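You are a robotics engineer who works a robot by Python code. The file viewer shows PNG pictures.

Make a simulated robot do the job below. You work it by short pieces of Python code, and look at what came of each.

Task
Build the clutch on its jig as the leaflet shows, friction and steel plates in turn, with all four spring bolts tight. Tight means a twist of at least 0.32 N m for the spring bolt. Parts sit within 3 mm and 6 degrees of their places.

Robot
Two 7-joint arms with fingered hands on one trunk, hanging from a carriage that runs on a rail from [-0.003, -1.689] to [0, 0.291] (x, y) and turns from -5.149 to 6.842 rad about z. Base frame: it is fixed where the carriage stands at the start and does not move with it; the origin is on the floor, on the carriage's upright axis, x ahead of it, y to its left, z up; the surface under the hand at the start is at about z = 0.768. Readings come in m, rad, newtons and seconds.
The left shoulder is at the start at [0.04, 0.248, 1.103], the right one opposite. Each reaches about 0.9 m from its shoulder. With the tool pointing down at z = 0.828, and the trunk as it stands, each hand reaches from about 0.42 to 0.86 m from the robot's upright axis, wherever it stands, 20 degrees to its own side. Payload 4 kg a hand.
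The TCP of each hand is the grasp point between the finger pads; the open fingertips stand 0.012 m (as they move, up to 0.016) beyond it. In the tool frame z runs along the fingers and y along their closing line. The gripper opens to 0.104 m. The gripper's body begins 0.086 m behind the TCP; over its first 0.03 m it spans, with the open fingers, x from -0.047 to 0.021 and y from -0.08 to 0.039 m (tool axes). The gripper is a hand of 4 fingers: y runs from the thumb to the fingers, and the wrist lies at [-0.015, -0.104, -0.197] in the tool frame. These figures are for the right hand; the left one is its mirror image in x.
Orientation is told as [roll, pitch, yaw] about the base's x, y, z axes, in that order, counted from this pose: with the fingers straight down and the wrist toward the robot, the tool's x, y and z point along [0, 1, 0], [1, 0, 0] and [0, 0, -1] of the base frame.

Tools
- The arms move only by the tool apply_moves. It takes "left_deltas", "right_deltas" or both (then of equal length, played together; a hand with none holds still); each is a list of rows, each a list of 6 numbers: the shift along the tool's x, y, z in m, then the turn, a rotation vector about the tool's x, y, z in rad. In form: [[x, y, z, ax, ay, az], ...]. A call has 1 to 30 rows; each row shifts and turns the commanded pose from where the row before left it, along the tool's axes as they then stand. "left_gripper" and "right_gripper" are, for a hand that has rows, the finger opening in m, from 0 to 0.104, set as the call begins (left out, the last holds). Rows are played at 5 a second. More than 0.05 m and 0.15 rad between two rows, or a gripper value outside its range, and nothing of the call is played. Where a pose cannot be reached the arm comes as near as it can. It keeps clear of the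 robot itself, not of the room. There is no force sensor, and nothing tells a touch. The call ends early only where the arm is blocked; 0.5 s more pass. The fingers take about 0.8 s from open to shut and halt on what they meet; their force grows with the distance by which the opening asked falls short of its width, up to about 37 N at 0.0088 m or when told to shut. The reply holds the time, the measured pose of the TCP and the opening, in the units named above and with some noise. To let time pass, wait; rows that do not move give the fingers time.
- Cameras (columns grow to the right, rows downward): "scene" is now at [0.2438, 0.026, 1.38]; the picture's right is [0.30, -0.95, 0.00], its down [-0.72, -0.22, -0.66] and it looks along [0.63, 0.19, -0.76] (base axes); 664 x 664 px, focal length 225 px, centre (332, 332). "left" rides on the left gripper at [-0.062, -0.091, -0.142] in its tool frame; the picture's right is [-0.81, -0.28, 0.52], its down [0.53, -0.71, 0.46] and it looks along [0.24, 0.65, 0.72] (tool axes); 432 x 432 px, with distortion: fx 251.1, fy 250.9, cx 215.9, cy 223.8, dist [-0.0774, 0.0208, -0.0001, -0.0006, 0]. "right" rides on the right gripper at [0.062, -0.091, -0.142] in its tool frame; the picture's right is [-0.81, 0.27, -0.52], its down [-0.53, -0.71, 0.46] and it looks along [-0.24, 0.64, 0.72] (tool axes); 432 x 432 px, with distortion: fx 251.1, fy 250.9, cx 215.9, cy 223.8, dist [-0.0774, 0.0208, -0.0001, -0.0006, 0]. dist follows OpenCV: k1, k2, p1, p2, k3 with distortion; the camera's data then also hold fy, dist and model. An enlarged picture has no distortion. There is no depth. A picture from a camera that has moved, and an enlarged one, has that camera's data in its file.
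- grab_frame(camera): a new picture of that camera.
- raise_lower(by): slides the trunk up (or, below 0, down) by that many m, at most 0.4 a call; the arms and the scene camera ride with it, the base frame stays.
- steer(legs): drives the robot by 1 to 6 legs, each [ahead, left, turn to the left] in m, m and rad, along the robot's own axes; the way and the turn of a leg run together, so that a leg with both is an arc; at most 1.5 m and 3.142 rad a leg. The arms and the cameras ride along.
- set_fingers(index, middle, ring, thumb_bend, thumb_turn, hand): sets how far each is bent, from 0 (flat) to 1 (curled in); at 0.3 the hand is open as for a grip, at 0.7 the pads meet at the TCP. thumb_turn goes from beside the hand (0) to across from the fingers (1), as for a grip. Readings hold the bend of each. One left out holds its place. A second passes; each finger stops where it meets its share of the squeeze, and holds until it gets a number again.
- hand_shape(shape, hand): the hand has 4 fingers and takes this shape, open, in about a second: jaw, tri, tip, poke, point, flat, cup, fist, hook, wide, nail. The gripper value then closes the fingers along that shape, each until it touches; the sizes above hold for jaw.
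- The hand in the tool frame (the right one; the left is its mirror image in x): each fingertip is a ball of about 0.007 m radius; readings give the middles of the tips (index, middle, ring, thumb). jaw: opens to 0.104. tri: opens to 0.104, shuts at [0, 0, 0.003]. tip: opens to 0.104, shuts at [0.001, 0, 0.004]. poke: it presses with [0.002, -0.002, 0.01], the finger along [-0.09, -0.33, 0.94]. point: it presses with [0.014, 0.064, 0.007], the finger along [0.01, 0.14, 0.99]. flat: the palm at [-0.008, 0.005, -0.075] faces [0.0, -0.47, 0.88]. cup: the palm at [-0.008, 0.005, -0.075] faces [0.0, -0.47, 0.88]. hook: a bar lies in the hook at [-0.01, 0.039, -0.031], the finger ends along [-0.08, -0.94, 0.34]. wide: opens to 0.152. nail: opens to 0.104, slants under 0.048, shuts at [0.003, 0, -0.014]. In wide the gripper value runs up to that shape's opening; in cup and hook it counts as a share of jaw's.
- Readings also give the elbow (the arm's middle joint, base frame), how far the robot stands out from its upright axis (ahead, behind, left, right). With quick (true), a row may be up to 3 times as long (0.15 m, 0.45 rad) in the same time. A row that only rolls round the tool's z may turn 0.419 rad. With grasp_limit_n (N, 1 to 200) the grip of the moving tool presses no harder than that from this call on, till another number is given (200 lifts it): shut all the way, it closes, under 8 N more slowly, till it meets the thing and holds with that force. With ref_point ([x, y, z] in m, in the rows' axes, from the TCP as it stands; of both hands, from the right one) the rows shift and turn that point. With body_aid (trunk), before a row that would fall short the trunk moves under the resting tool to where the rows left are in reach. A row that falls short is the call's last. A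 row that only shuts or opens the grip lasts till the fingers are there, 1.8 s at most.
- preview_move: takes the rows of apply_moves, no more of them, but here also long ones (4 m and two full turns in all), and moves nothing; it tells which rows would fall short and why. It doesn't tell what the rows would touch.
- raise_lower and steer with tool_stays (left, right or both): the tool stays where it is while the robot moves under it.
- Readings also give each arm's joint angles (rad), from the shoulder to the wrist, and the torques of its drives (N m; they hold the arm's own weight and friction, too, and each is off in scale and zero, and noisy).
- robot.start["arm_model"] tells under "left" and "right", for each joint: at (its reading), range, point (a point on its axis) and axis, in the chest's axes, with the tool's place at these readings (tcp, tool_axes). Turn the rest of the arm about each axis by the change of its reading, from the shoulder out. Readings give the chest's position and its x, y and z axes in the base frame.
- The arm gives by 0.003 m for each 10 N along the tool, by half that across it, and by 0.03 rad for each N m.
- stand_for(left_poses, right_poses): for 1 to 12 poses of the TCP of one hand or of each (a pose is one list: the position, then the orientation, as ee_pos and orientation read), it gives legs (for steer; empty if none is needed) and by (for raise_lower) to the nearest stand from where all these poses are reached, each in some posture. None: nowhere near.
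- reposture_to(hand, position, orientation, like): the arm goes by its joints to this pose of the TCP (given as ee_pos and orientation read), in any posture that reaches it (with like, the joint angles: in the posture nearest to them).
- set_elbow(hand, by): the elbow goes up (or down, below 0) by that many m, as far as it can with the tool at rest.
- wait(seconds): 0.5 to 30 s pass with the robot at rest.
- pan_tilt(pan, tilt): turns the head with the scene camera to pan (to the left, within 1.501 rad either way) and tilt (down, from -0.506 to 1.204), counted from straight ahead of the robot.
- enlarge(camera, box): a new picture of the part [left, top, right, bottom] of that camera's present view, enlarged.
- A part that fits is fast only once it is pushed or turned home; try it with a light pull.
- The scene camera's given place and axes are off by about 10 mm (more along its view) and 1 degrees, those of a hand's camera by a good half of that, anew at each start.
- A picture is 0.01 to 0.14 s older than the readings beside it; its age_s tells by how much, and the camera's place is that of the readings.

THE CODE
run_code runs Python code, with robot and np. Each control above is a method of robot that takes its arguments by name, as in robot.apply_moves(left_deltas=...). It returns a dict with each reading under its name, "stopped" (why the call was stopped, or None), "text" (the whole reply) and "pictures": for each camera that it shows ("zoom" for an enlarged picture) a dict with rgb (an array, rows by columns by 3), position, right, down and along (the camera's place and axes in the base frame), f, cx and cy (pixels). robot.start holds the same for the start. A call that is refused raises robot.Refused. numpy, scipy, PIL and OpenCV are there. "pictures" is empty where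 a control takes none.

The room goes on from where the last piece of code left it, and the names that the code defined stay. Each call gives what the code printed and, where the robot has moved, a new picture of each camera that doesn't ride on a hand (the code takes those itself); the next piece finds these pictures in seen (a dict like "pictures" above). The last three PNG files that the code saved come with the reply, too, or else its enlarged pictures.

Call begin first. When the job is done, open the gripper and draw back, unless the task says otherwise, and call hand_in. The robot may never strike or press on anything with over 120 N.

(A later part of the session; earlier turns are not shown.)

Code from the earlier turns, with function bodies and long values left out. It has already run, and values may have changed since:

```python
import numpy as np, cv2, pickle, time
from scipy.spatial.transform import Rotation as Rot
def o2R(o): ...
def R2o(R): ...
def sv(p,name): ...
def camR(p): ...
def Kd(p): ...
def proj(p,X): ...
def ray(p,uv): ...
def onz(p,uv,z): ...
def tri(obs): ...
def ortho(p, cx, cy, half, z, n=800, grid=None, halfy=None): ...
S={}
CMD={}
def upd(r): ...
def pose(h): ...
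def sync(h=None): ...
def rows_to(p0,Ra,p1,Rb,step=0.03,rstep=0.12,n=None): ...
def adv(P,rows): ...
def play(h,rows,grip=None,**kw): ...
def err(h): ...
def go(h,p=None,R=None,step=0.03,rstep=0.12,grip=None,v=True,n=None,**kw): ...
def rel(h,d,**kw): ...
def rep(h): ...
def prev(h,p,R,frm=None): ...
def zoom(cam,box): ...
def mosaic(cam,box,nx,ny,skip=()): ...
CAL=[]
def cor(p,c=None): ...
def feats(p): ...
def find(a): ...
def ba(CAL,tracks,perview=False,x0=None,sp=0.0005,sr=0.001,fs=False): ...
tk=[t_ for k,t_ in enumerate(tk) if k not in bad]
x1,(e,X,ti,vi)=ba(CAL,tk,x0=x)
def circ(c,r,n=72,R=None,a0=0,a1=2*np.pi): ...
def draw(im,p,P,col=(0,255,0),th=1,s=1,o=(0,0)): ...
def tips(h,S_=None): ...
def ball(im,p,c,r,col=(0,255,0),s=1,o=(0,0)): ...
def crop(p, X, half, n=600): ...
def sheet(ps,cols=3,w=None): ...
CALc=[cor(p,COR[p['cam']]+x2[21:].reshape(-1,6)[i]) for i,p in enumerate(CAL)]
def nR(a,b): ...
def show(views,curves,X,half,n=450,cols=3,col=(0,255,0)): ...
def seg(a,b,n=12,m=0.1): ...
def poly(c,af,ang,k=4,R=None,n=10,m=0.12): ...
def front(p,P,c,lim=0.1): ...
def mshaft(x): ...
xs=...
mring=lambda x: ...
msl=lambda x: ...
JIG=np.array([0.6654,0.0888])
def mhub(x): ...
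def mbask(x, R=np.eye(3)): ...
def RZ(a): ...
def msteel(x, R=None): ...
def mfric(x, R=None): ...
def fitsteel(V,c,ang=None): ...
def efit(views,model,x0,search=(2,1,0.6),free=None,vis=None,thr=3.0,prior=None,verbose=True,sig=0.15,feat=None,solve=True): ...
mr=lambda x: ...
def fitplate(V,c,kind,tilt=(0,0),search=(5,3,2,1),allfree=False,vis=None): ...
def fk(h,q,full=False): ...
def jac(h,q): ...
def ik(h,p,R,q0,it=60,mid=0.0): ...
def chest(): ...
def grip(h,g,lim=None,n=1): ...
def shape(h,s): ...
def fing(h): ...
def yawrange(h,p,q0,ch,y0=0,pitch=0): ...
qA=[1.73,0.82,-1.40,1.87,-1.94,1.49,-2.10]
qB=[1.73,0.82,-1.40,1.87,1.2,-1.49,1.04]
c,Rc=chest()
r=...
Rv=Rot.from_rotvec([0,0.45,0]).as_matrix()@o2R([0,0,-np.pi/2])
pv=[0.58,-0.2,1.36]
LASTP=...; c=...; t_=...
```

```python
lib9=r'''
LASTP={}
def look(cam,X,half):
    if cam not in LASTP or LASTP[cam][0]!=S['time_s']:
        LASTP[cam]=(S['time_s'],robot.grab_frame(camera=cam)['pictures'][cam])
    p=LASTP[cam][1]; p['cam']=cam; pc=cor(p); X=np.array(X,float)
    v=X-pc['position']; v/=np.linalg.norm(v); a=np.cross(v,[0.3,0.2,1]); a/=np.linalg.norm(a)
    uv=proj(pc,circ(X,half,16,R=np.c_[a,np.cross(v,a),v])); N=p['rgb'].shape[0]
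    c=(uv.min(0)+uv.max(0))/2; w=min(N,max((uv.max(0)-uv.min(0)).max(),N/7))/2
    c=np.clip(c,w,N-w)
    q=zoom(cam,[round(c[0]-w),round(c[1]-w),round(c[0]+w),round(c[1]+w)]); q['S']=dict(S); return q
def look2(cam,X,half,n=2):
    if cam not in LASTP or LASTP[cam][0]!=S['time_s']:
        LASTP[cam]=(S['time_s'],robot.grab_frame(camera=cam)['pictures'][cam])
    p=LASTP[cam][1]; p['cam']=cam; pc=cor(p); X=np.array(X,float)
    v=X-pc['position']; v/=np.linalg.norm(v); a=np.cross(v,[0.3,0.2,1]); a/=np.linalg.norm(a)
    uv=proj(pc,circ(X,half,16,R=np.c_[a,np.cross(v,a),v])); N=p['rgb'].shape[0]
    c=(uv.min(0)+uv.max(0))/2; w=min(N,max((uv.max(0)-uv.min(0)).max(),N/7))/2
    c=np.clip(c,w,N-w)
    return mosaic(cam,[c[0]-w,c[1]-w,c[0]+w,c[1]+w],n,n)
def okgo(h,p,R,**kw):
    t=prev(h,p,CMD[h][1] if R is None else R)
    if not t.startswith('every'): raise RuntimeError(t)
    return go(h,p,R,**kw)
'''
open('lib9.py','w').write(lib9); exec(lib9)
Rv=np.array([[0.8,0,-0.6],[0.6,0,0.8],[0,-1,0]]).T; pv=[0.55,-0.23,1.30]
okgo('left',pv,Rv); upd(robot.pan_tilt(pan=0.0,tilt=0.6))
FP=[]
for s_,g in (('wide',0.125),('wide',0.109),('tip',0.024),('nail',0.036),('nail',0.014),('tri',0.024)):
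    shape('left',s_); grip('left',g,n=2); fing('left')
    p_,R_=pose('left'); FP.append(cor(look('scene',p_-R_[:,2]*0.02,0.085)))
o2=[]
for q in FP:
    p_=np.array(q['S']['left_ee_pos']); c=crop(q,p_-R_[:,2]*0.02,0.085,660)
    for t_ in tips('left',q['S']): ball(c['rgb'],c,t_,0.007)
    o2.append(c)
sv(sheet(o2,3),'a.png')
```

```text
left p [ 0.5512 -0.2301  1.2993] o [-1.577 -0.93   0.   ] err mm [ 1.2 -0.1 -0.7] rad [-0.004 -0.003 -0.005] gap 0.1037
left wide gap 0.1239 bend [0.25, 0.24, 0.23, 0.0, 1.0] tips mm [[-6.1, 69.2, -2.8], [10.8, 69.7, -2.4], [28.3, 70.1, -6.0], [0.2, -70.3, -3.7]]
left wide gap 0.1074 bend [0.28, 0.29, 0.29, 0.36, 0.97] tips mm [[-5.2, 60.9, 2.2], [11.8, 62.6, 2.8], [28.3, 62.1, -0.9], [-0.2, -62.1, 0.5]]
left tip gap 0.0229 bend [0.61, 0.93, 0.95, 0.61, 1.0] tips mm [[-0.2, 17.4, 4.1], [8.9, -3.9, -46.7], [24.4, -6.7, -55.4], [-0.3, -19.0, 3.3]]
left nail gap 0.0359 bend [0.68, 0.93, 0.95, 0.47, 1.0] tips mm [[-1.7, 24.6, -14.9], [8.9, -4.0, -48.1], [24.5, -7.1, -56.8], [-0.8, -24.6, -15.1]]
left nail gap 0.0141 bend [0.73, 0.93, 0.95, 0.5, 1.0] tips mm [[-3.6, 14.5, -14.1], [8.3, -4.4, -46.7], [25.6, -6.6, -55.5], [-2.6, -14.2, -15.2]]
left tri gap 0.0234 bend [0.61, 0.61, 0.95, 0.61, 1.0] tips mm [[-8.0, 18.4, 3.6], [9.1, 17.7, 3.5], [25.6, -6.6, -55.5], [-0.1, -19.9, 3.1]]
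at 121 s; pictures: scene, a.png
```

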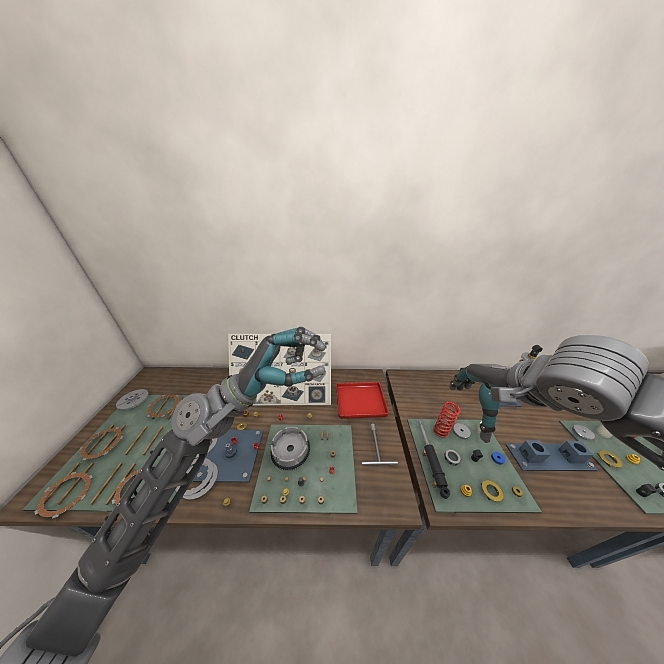

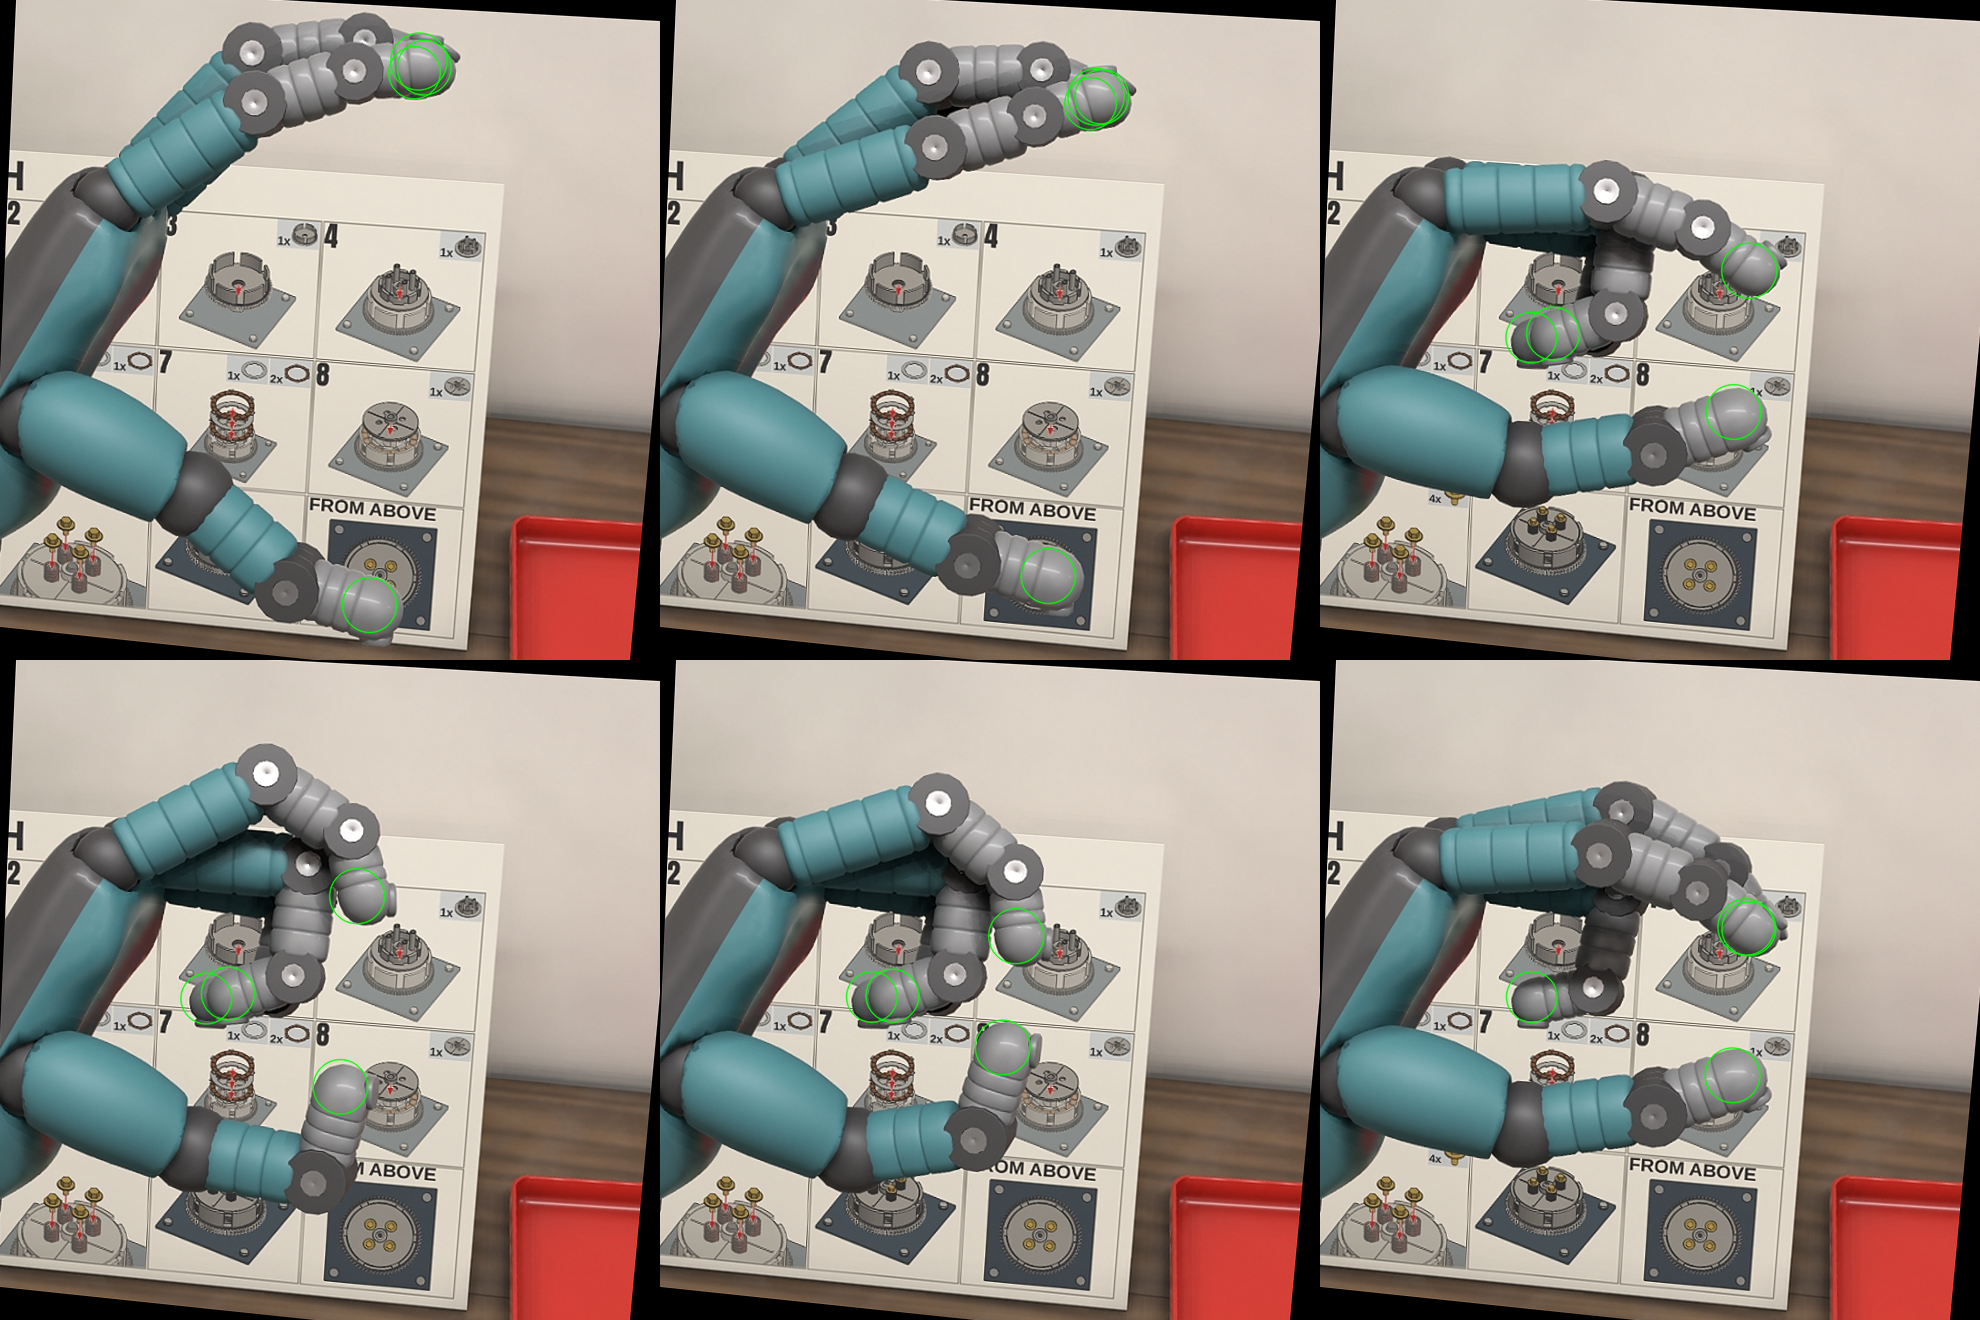

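```python
shape('left','jaw'); okgo('left',[0.55,0.03,1.17],[0,0,0],grip=0.104)
e,X,ti,vi=ba(CAL,tk,True,x0=x1,fs=True)[1]
m=(X[:,0]>0.84)&(X[:,2]>0.79)&(X[:,1]<0.19)&(X[:,1]>-0.27)
A=np.c_[np.ones(m.sum()),X[m,1],X[m,2]-0.76]; w=np.ones(m.sum())
for _ in range(10):
    co=np.linalg.lstsq(A*w[:,None],X[m,0]*w,rcond=None)[0]; w=1/np.sqrt(1+((A@co-X[m,0])/0.001)**2)
print('leaflet x = ',co,'z range',X[m,2].min(),X[m,2].max()); LEAF=co
print('wall',onz(CALc[13],[[200,470],[320,350],[425,240]],0.76))
def leafview(p,y0,z0,half,n=600):
    u=np.array([-co[1],-1,0]); u/=np.linalg.norm(u); nn=np.array([1,-co[1],-co[2]]); nn/=np.linalg.norm(nn); v=np.cross(nn,u); v*=-np.sign(v[2])
    c=np.array([co[0]+co[1]*y0+co[2]*(z0-0.76),y0,z0]); jj,ii=np.meshgrid(np.linspace(-half,half,n),np.linspace(-half,half,n))
    uv=proj(p,c+jj[...,None]*u+ii[...,None]*v).astype(np.float32); return cv2.remap(p['rgb'],uv[...,0],uv[...,1],cv2.INTER_CUBIC)
sv(np.hstack([leafview(CALc[6],-0.19,0.805,0.055,700),leafview(CALc[6],-0.09,0.805,0.055,700)]),'a.png')
sv(np.hstack([leafview(CALc[4],0.12,0.88,0.055,700),leafview(CALc[4],0.02,0.88,0.055,700)]),'b.png')
sv(show([CALc[k] for k in (1,3,5,10,11,9)],[],[0.692,0.05,0.78],0.06),'c.png')
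```

```text
left p [0.5513 0.0304 1.1717] o [-0.002  0.     0.001] err mm [1.3 0.4 1.7] rad [-0.002 -0.     0.001] gap 0.0957
leaflet x =  [ 0.8625 -0.0195  0.5773] z range 0.7901096297902945 1.020299198915199
wall [[0.7172 0.6872 0.76  ]
 [0.8899 0.6878 0.76  ]
 [1.0883 0.6933 0.76  ]]
at 127 s; pictures: scene, a.png, b.png, c.png
```

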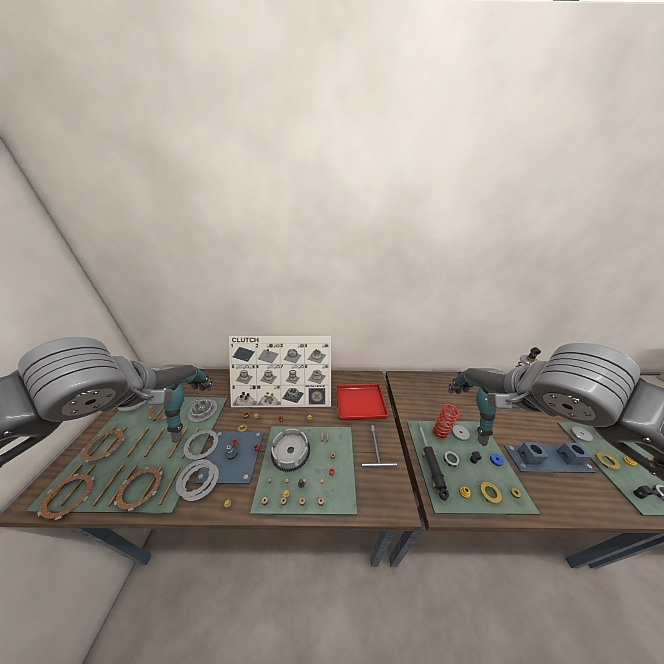

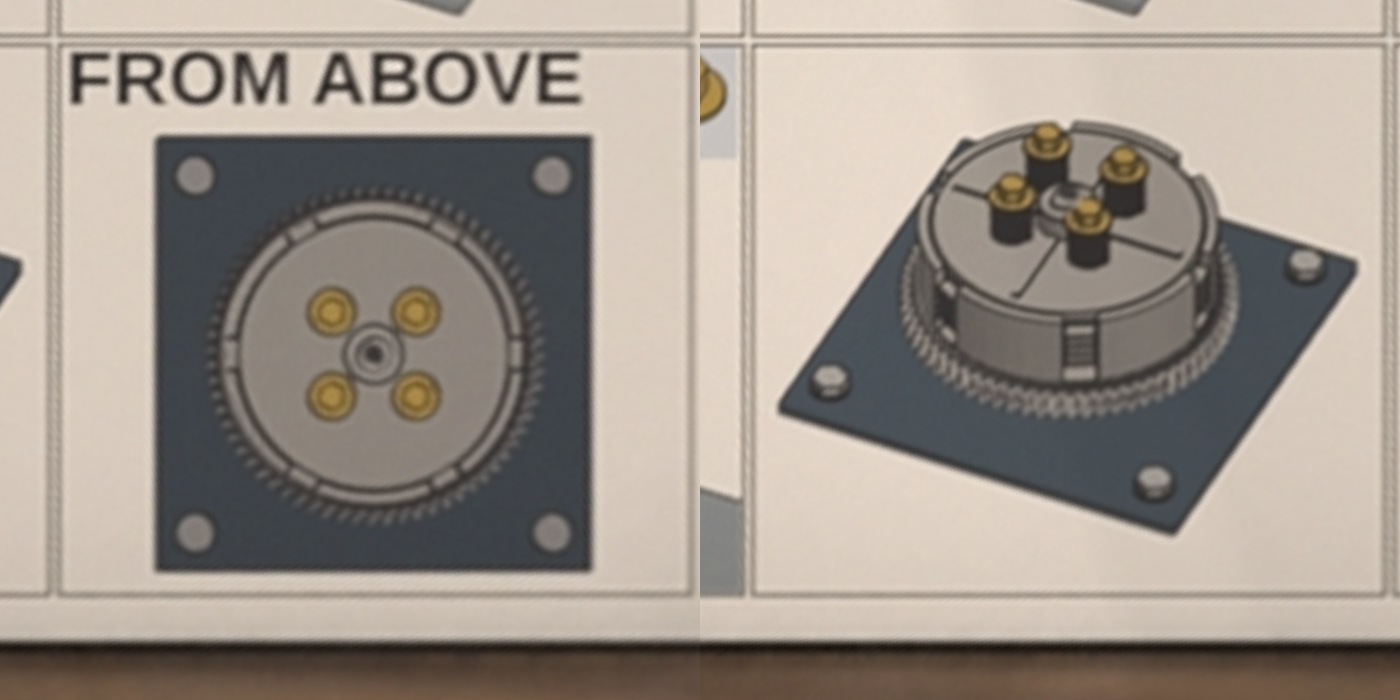

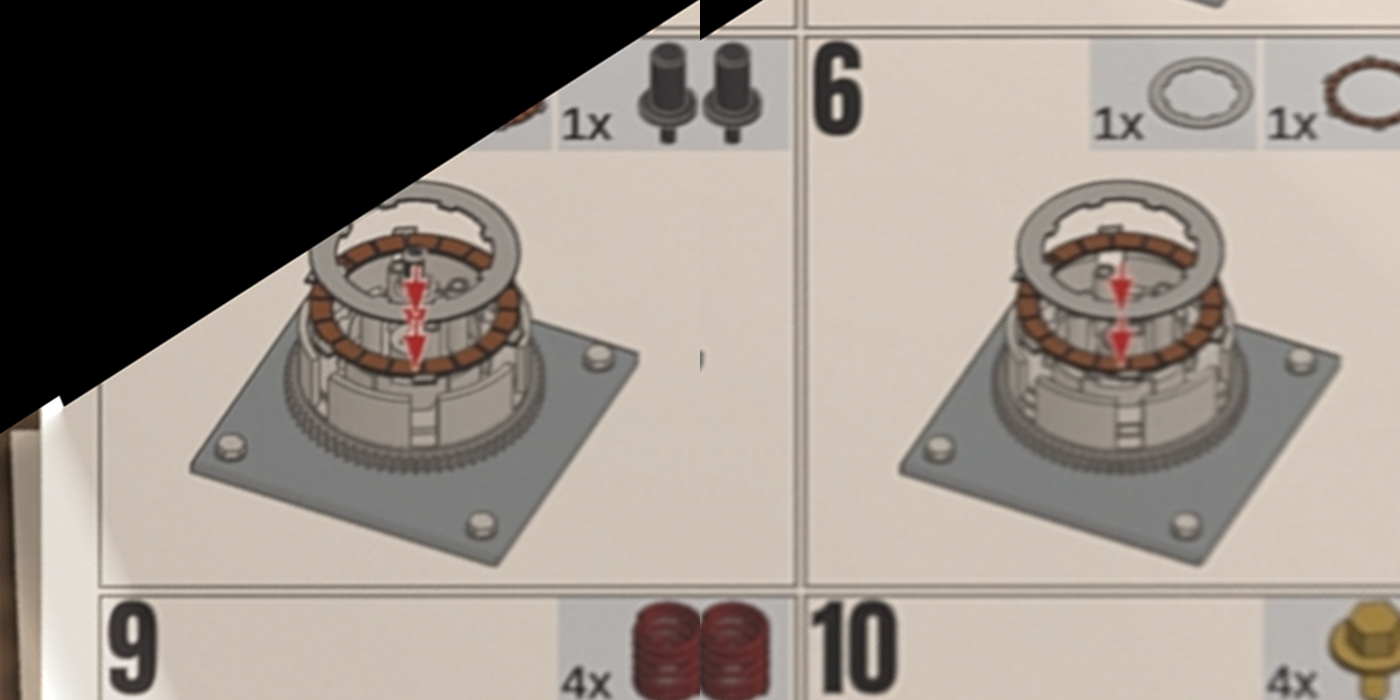

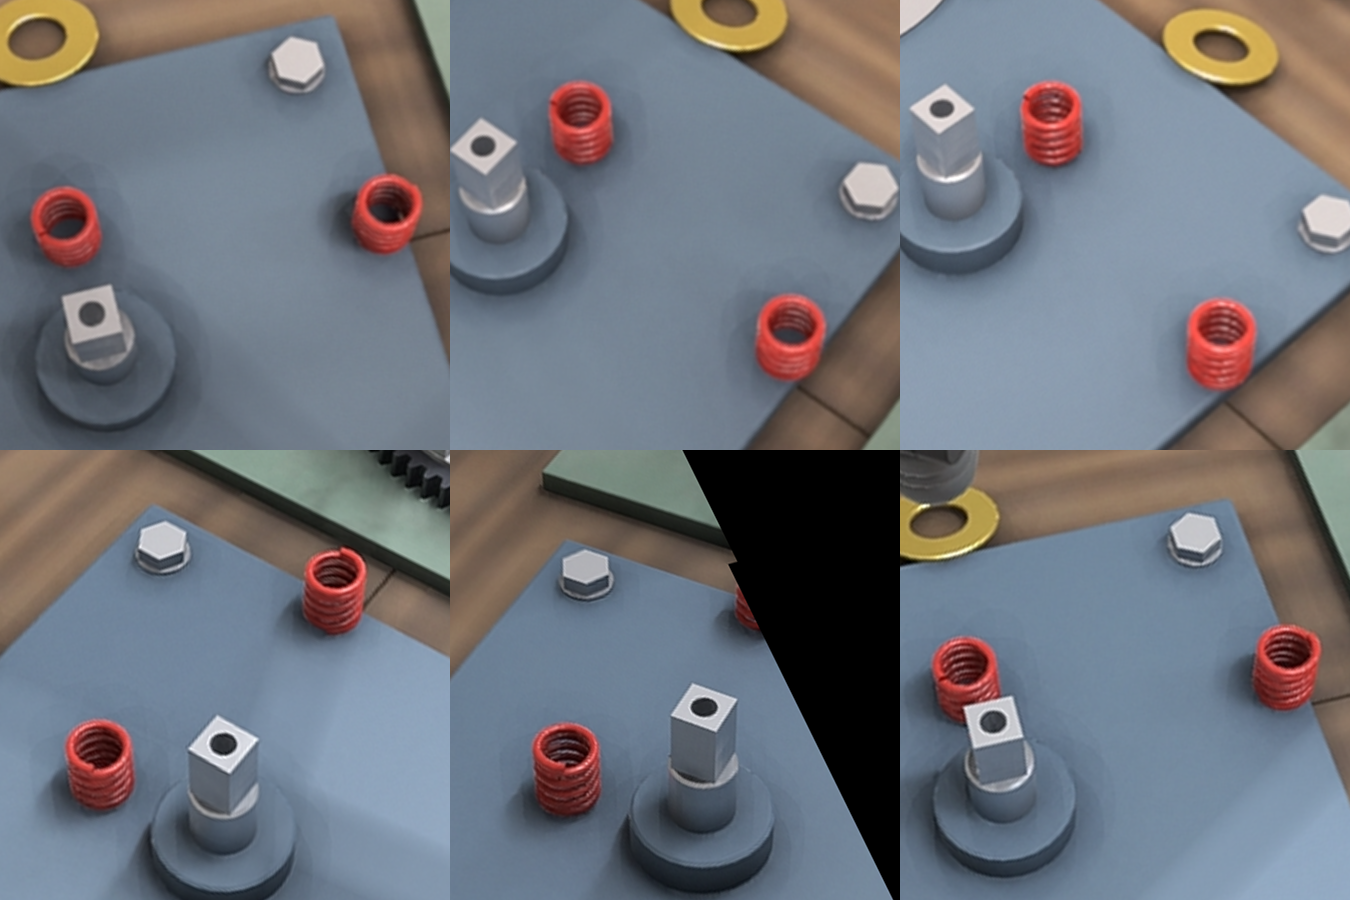

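```python
lib10=r'''
def f_red(im): i=im.astype(np.float32); return np.clip((i[...,0]-i[...,1])/(i.sum(2)+20)*600,0,255).astype(np.float32)
def f_yel(im): i=im.astype(np.float32); return np.clip((i[...,1]-i[...,2])/(i.sum(2)+20)*900,0,255).astype(np.float32)
def mspr(x): # cx cy ztop a b r h
    R=nR(x[3],x[4]); c=np.array(x[:3])
    return [circ(c-R[:,2]*0.001,x[5],48,R),circ(c-R[:,2]*(x[6]-0.001),x[5],48,R)]
def vspr(x,p,k,P): return ~front(p,P,P.mean(0),0.0) if k==0 else front(p,P,P.mean(0),0.0)
def mbolt(x,R=None): # cx cy zhead a b ang af hh rf
    R=nR(x[3],x[4])@RZ(x[5]) if R is None else R; c=np.array(x[:3])
    return poly(c,x[6],0,6,R,6,0.2)+[circ(c-R[:,2]*x[7],x[8],48,R)]
def blob(p,X,half,f,th):
    q=crop(p,X,half,200); m=(f(q['rgb'])>th).astype(np.uint8)
    n,lab,st,ce=cv2.connectedComponentsWithStats(m)
    if n<2: return None
    k=1+np.argmax(st[1:,4]/(1+((ce[1:]-100)**2).sum(1)/2500)); return q,ce[k]
def locate(V,X,half,f,th):
    o=[blob(p,X,half,f,th) for p in V]; o=[b for b in o if b is not None]; return tri(o)
def inview(p,X,m=30):
    uv=proj(cor(p),np.array(X,float)); H,W=p['rgb'].shape[:2]
    if not(m<uv[0]<W-m and m<uv[1]<H-m): return False
    return p['rgb'][int(uv[1])-m:int(uv[1])+m,int(uv[0])-m:int(uv[0])+m].max(2).min()>0
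'''
open('lib10.py','w').write(lib10); exec(lib10)
SP=[]
for X0,ks in (([0.702,0.091,0.779],(1,3,4,5,10,11)),([0.683,0.007,0.779],(1,3,4,5,10,9)),([0.80,-0.054,0.77],(0,5,6,7,8,10)),([0.607,-0.257,0.779],(3,5,6,9,13))):
    V_=[CALc[k] for k in ks]; X_,res=locate(V_,X0,0.025,f_red,110); print(X_,res)
    x_=efit(V_,mspr,[X_[0],X_[1],X_[2]+0.011,0,0,0.0083,0.022],vis=vspr,feat=f_red,free=[0,1,2,5,6],search=(2,1,0.6)); SP.append(x_)
    if len(SP)==1: sv(show(V_,mspr(x_),X_,0.02,300,6),'a.png')
BO=[];ims=[]
for X0,ks in (([0.812,0.046,0.775],(1,3,4,5,10,11)),([0.52,0.046,0.775],(0,1,2,3,9,13)),([0.81,-0.168,0.775],(5,6,8,9,10,13)),([0.547,-0.123,0.785],(1,3,5,6,9,13))):
    V_=[CALc[k] for k in ks]; X_,res=locate(V_,X0,0.02,f_yel,110); print(X_,res)
    zt=0.781 if X0[2]<0.78 else 0.789
    best=None
    for a in range(0,60,10):
        x_=efit(V_,mbolt,[X_[0],X_[1],zt,0,0,np.radians(a),0.010,0.007,0.0095],free=[0,1,2,5,7],search=(1.5,0.8),verbose=False)
        if best is None or efit.score>best[0]: best=(efit.score,x_)
    x_=efit(V_,mbolt,best[1],free=[0,1,2,5,6,7,8],search=(0.6,)); BO.append(x_); ims.append(show(V_,mbolt(x_),X_,0.018,250,6))
sv(np.vstack(ims),'b.png')
```

```text
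[0.7026 0.091  0.7781] [0.316  0.1647 0.2537 0.0579 0.1873 0.4376]
fit [0.7025 0.091  0.7876 0.     0.     0.0082 0.019 ] n 294 med mm 0.120 inl 0.93
[0.6845 0.0069 0.7781] [0.2115 0.1065 0.2824 0.0994 0.0971 0.276 ]
fit [0.6846 0.007  0.7873 0.     0.     0.0083 0.0185] n 291 med mm 0.165 inl 0.76
[ 0.8054 -0.0546  0.7698] [0.0823 0.2133 0.2297 0.277  0.1751 0.0831]
fit [ 0.8055 -0.0547  0.7797  0.      0.      0.0079  0.02  ] n 287 med mm 0.128 inl 0.78
[ 0.6085 -0.2584  0.7767] [0.1328 0.128  0.193  0.2978 0.1974]
fit [ 0.6085 -0.2581  0.7864  0.      0.      0.0082  0.0186] n 235 med mm 0.113 inl 0.83
[0.8158 0.0457 0.774 ] [0.1013 0.1989 0.1799 0.2115 0.1667 0.0879]
fit [ 0.8157  0.0457  0.7823  0.      0.     -0.0047  0.0102  0.007   0.0096] n 470 med mm 0.071 inl 0.94
[0.5225 0.0479 0.7686] [0.9942 1.5677 1.9393 1.5779 2.6811 1.5087]
fit [0.5212 0.0466 0.7817 0.     0.     1.0569 0.01   0.0069 0.0094] n 492 med mm 0.086 inl 0.99
[ 0.8116 -0.1687  0.7742] [0.1397 0.0545 0.0387 0.1289 0.1304]
fit [ 0.8115 -0.1688  0.7824  0.      0.      0.7842  0.0102  0.0069  0.0095] n 410 med mm 0.094 inl 0.93
[ 0.5465 -0.1217  0.7781] [1.9701 2.7033 2.9194 1.8642 2.4419 0.5794]
fit [ 0.5444 -0.1214  0.79    0.      0.      0.2849  0.01    0.0067  0.0094] n 495 med mm 0.092 inl 0.94
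at 127 s; pictures: a.png, b.png
```

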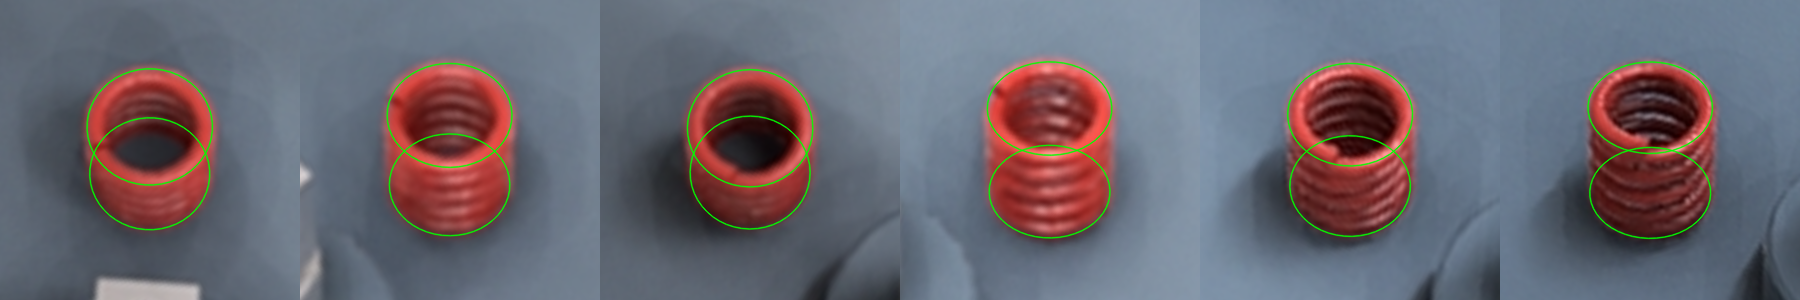

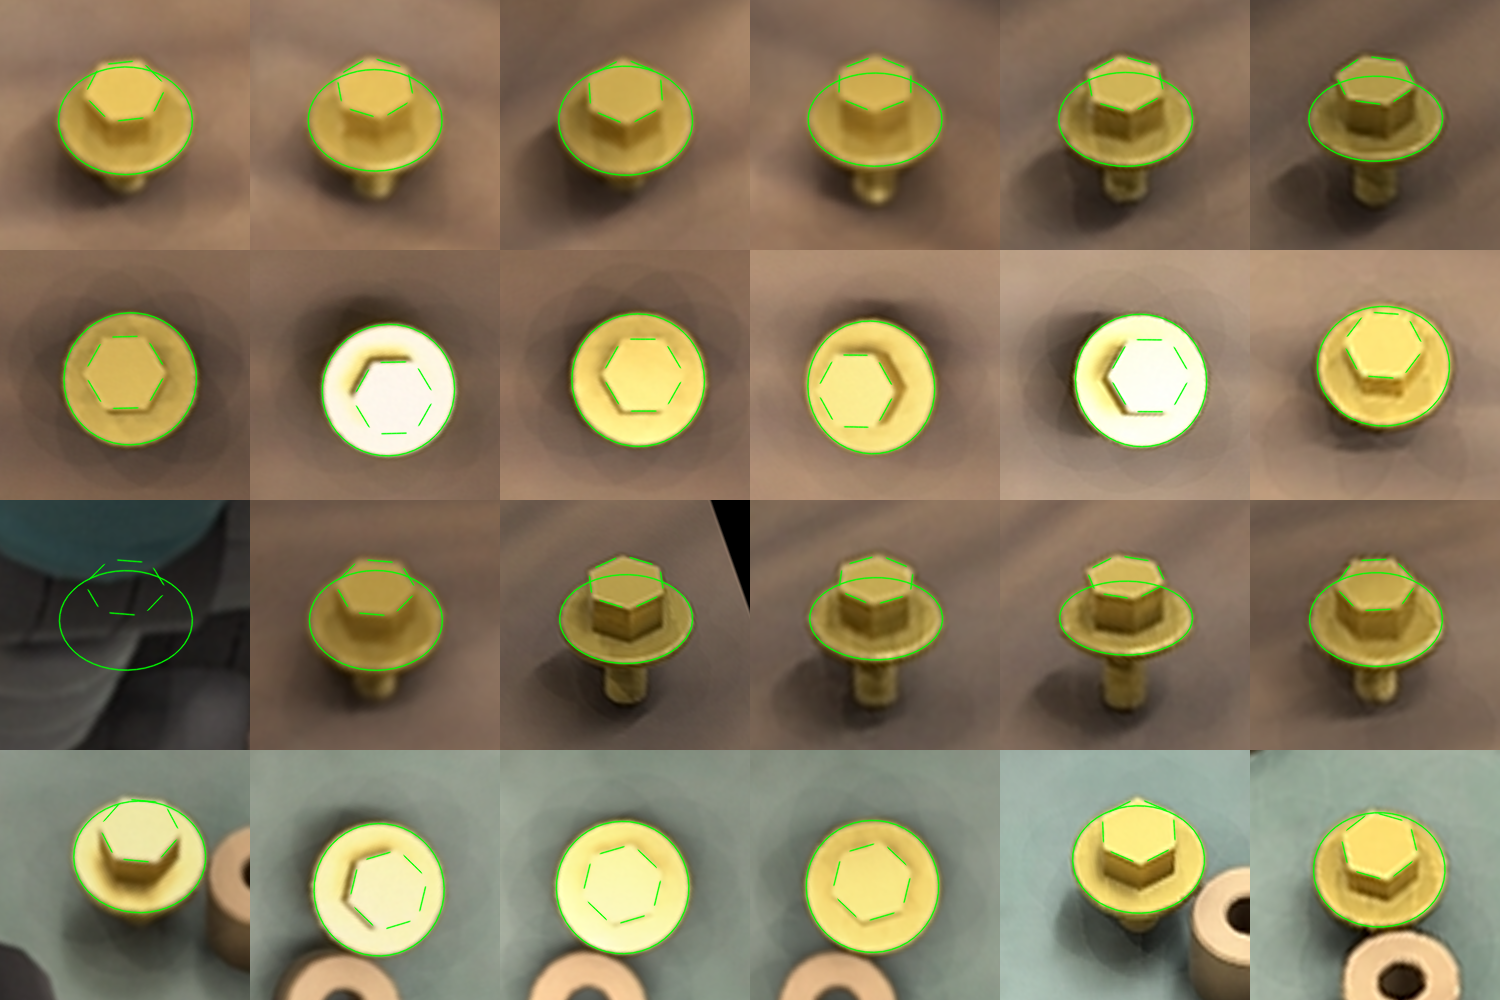

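```python
lib11=r'''
def fine(h,p,R,tol=0.25,rtol=0.003,n=4,v=True):
    R=R if np.ndim(R)==2 else o2R(R); p=np.array(p,float)
    for i in range(n+1):
        pm,Rm=pose(h); e=p-pm; er=Rot.from_matrix(R@Rm.T).as_rotvec()
        if (np.abs(e).max()*1000<tol and np.abs(er).max()<rtol) or i==n: break
        go(h,CMD[h][0]+e,Rot.from_rotvec(er).as_matrix()@CMD[h][1],v=False)
    if v: print('fine',h,'it',i,'e mm',(e*1000).round(2),'rad',er.round(4),'cmd-off',((CMD[h][0]-p)*1000).round(1))
def drive(y,heading=0.0,x=None,**kw):
    c,Rc=chest(); hd=np.arctan2(Rc[1,0],Rc[0,0]); dy=y-c[1]
    legs=[]
    if abs(hd)>0.01 and abs(dy)>0.005: legs+=[[0,0,-hd],[0,dy,0]]+([[0,0,heading]] if abs(heading)>0.005 else [])
    else:
        if abs(dy)>0.005: legs.append([0,dy,0])
        if abs(heading-hd)>0.005: legs.append([0,0,heading-hd])
    if legs:
        r=upd(robot.steer(legs=[[float(a) for a in l] for l in legs],**kw))
        if r['stopped']: print('STOPPED',r['stopped'])
    sync(); print('chest',S['chest position'],'hd %.3f'%np.arctan2(S['chest axes'][0][1],S['chest axes'][0][0]),'elbows',S['left_elbow'],S['right_elbow'])
def height(z,**kw):
    r=upd(robot.raise_lower(by=float(z-S['chest position'][2]),**kw)); sync()
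    if r['stopped']: print('STOPPED',r['stopped'])
def wait(t=0.5): return upd(robot.wait(seconds=t))
'''
open('lib11.py','w').write(lib11); exec(lib11)
okgo('left',[0.62,-0.03,1.15],[0,0,0]); print(S['left_elbow'])
drive(0.08); height(1.10); upd(robot.pan_tilt(pan=0.0,tilt=0.9))
rep('left'); rep('right')
shape('right','tip'); 
okgo('right',[0.68,0.0,0.92],[0,0,1.2],grip=0.03)
okgo('right',[0.7025,0.091,0.85],[0,0,np.pi/2])
for i in range(3):
    fine('right',[0.7025,0.091,0.85],[0,0,np.pi/2],n=1,tol=0.05)
print(S['right_joint angles'],S['right_elbow']); fing('right')
```

```text
left p [ 0.6206 -0.0295  1.1516] o [-0.002  0.001  0.   ] err mm [0.6 0.5 1.6] rad [-0.002  0.001  0.   ] gap 0.0957
[0.2737, 0.2227, 1.2501]
chest [0.0012, 0.0803, 1.257] hd 0.000 elbows [0.2761, 0.5541, 1.2476] [0.2065, -0.4471, 1.2465]
left p [0.6191 0.3004 0.9944] o [-0.002  0.     0.   ] err mm [-1.2 -1.  -0.7] rad [0.002 0.002 0.   ] gap 0.0957
right p [ 0.549  -0.1996  1.013 ] o [-0.002  0.001  0.002] err mm [-0.4 -0.1 -0.4] rad [0. 0. 0.] gap 0.0951
right p [ 0.6804 -0.0002  0.9197] o [ 0.003 -0.003  1.205] err mm [ 0.4 -0.2 -0.3] rad [0.004 0.002 0.005] gap 0.0278
Traceback (most recent call last):
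  File "code27", line 32, in <module>
    okgo('right',[0.7025,0.091,0.85],[0,0,np.pi/2])
    ~~~~^^^^^^^^^^^^^^^^^^^^^^^^^^^^^^^^^^^^^^^^^^^
RuntimeError: right hand would fall short: row 3 (row 3: the arm is stretched; short by 0.024 m and 0.07 rad; no clear posture reaches the last pose from here; it does with the tool turned by [0.367, -0.367, 0.0] rad about the base axes; with body_aid the robot looks for a place from which the rows are in reach)
right fingertips at the last pose, as now bent (base frame): [[0.703, 0.112, 0.847], [0.712, 0.086, 0.897], [0.728, 0.083, 0.905], [0.703, 0.067, 0.847]]
at 141 s; pictures: scene
```

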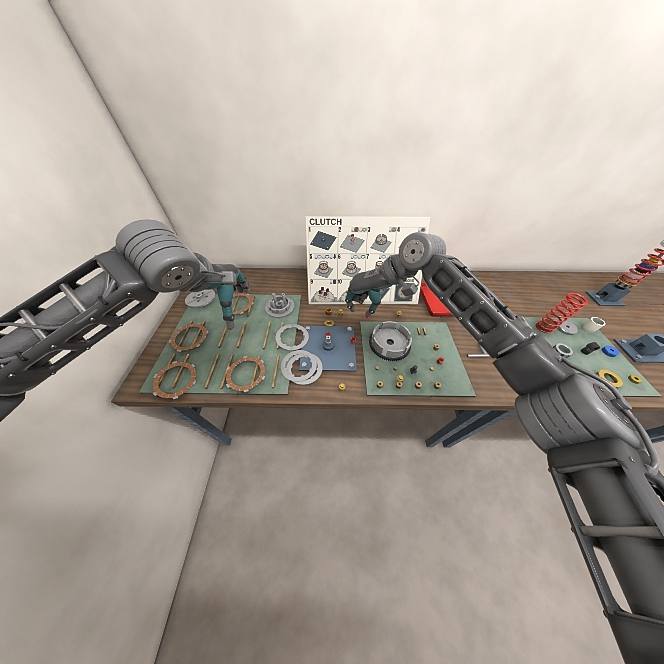

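```python
height(1.06)
YA=1.0
okgo('right',[0.7025,0.091,0.84],[0,0,YA])
for i in range(3):
    fine('right',[0.7025,0.091,0.84],[0,0,YA],n=1,tol=0.05)
print(S['right_joint angles'],S['right_elbow']); fing('right')
wait()
V_=[look('right',[0.69,0.09,0.80],0.05),look('scene',[0.69,0.09,0.80],0.05)]
sv(show(V_,mspr(SP[0])+mshaft(xs),[0.69,0.09,0.80],0.05,600),'a.png')
```

```text
right p [0.7024 0.0925 0.8382] o [0.002 0.    0.998] err mm [-0.1  1.5 -1.8] rad [ 0.001  0.002 -0.002] gap 0.0278
fine right it 1 e mm [ 0.   0.9 -0.9] rad [-0.0028 -0.0006 -0.    ] cmd-off [ 0.1 -1.5  1.8]
fine right it 1 e mm [-0.5  0.2  0.1] rad [ 0.0067 -0.0007 -0.    ] cmd-off [ 0.1 -0.6  0.9]
fine right it 1 e mm [ 1.4 -0.6  1.7] rad [-0.0039  0.0013  0.001 ] cmd-off [-0.4 -0.4  1. ]
[1.374, 0.168, -1.204, 0.873, 1.445, -1.089, -0.398] [0.3603, -0.1924, 1.0067]
right tip gap 0.0278 bend [0.58, 0.93, 0.95, 0.59, 1.0] tips mm [[-0.4, 22.3, 4.3], [-9.0, -3.9, -47.9], [-24.7, -6.9, -55.5], [0.4, -23.1, 3.0]]
at 148 s; pictures: scene, a.png
```

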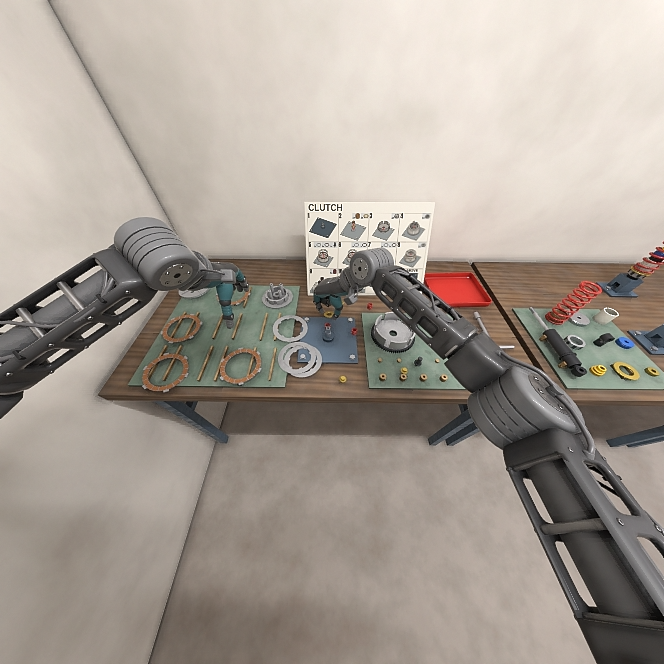

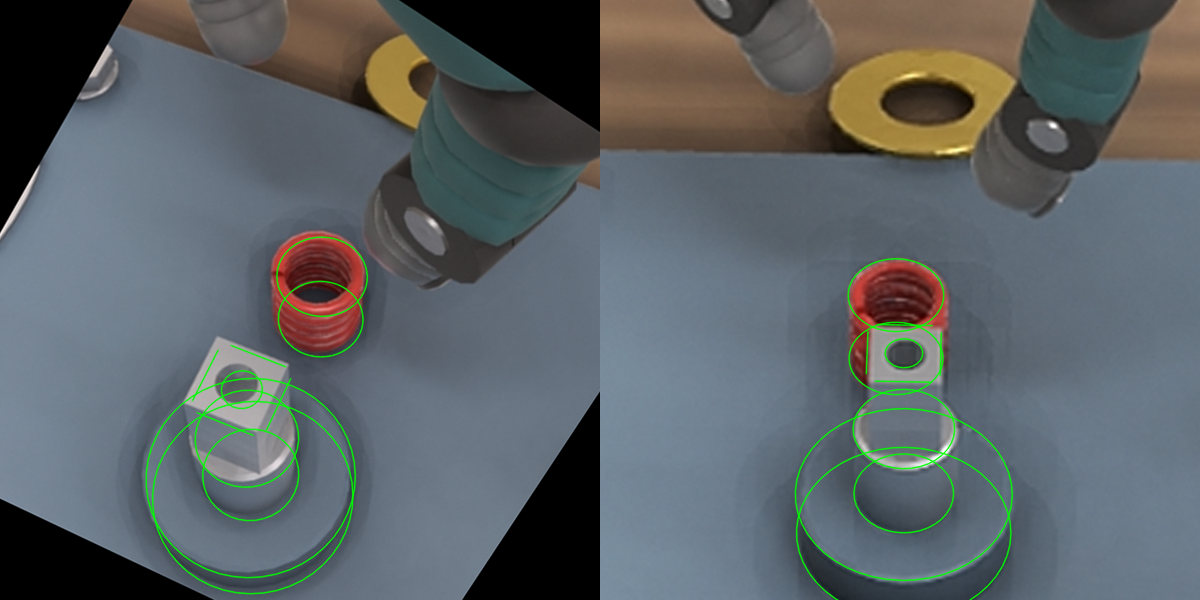

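```python
h='right'; base=np.array([0.7025,0.091,0.84]); Rb=o2R([0,0,YA]); rec=[]
mtop=lambda x: poly([x[0],x[1],0.8158],0.0118,0)+[circ([x[0],x[1],0.8158],0.003,24)]
for d in ([0,0,0],[0,0,0],[0.5,0,0],[1,0,0],[1.5,0,0],[2,0,0],[1.5,0,0],[1,0,0],[0.5,0,0],[0,0,0],[0,0.5,0],[0,1,0],[0,1.5,0],[0,1,0],[0,0.5,0],[0,0,0]):
    go(h,base+np.array(d)/1000,Rb,v=False); e1=err(h); wait(); e2=err(h)
    q=look(h,[0.6654,0.0888,0.8158],0.02); x_=efit([q],mtop,JIG,search=(2.5,1,0.5),verbose=False)
    pm,Rm=pose(h); qc=dict(cor(q)); dR=Rb@Rm.T
    qc['position']=base+dR@(qc['position']-pm)
    for k in('right','down','along'): qc[k]=dR@qc[k]
    xb_=onz(qc,proj(cor(q),[*x_,0.8158]),0.8158)
    print(d,'read-cmd',e1[0].round(1),e2[0].round(1),(e2[1]*1000).round(0),'| shaft by reading',((x_-JIG)*1000).round(2),'| true shift seen',(-(xb_[:2]-JIG)*1000).round(2))
```

```text
[0, 0, 0] read-cmd [-2.4  0.7 -1.8] [-2.4  0.7 -1.8] [ 4. -1. -1.] | shaft by reading [-0.16 -0.48] | true shift seen [-2.93  0.89]
[0, 0, 0] read-cmd [-2.4  0.8 -1.8] [-2.4  0.7 -1.8] [ 4. -1. -1.] | shaft by reading [-0.18 -0.47] | true shift seen [-2.91  0.88]
[0.5, 0, 0] read-cmd [ 0.1  0.5 -1.3] [ 0.   0.8 -1.1] [ 4. -1. -1.] | shaft by reading [0.5 0. ] | true shift seen [-0.41  0.67]
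[1, 0, 0] read-cmd [-0.5  0.8 -1.2] [-0.5  0.7 -1.2] [ 4. -1. -1.] | shaft by reading [ 0.48 -0.06] | true shift seen [-0.43  0.61]
[1.5, 0, 0] read-cmd [ 0.7 -0.5 -1.6] [ 0.6 -0.1 -1.3] [ 4. -1. -1.] | shaft by reading [-0.58 -0.91] | true shift seen [2.2  0.64]
[2, 0, 0] read-cmd [ 0.  -0.1 -1.4] [ 0.  -0.2 -1.4] [ 4. -1. -1.] | shaft by reading [-0.64 -0.88] | true shift seen [2.12 0.49]
[1.5, 0, 0] read-cmd [ 0.5 -0.2 -1.4] [ 0.5 -0.2 -1.4] [ 4. -1. -1.] | shaft by reading [-0.64 -0.9 ] | true shift seen [2.12 0.5 ]
[1, 0, 0] read-cmd [ 1.  -0.2 -1.4] [ 1.  -0.2 -1.4] [ 4. -1. -1.] | shaft by reading [-0.63 -0.9 ] | true shift seen [2.11 0.51]
[0.5, 0, 0] read-cmd [-0.4  0.2 -1.7] [-0.5  0.4 -1.5] [ 4. -1. -1.] | shaft by reading [1.1  0.83] | true shift seen [-1.66 -0.65]
[0, 0, 0] read-cmd [-1.1 -0.5 -1.5] [-0.9 -0.8 -1.5] [ 4. -1. -1.] | shaft by reading [-1.44 -0.71] | true shift seen [-0.03 -0.3 ]
[0, 0.5, 0] read-cmd [-0.9 -1.2 -1.5] [-0.9 -1.2 -1.5] [ 4. -1. -1.] | shaft by reading [-1.4  -0.63] | true shift seen [-0.07 -0.29]
[0, 1, 0] read-cmd [-0.9 -1.7 -1.5] [-0.9 -1.7 -1.5] [ 4. -1. -1.] | shaft by reading [-1.39 -0.62] | true shift seen [-0.08 -0.29]
[0, 1.5, 0] read-cmd [-0.9 -0.6 -1.9] [-0.9 -0.5 -1.7] [ 4. -1. -1.] | shaft by reading [-0.69 -0.81] | true shift seen [-0.86  1.56]
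[0, 1, 0] read-cmd [-0.9  0.  -1.8] [-0.9  0.  -1.8] [ 4. -1. -1.] | shaft by reading [-0.69 -0.78] | true shift seen [-0.9   1.51]
[0, 0.5, 0] read-cmd [-1.   0.4 -3.2] [-1.   0.4 -3.3] [ 4. -1. -1.] | shaft by reading [0.38 0.54] | true shift seen [-2.63 -0.25]
[0, 0, 0] read-cmd [-1.   0.9 -3.3] [-1.   0.9 -3.3] [ 4. -1. -1.] | shaft by reading [0.33 0.53] | true shift seen [-2.58 -0.25]
at 169 s; pictures: scene, 327_zoom.png, 331_zoom.png, 335_zoom.png
```

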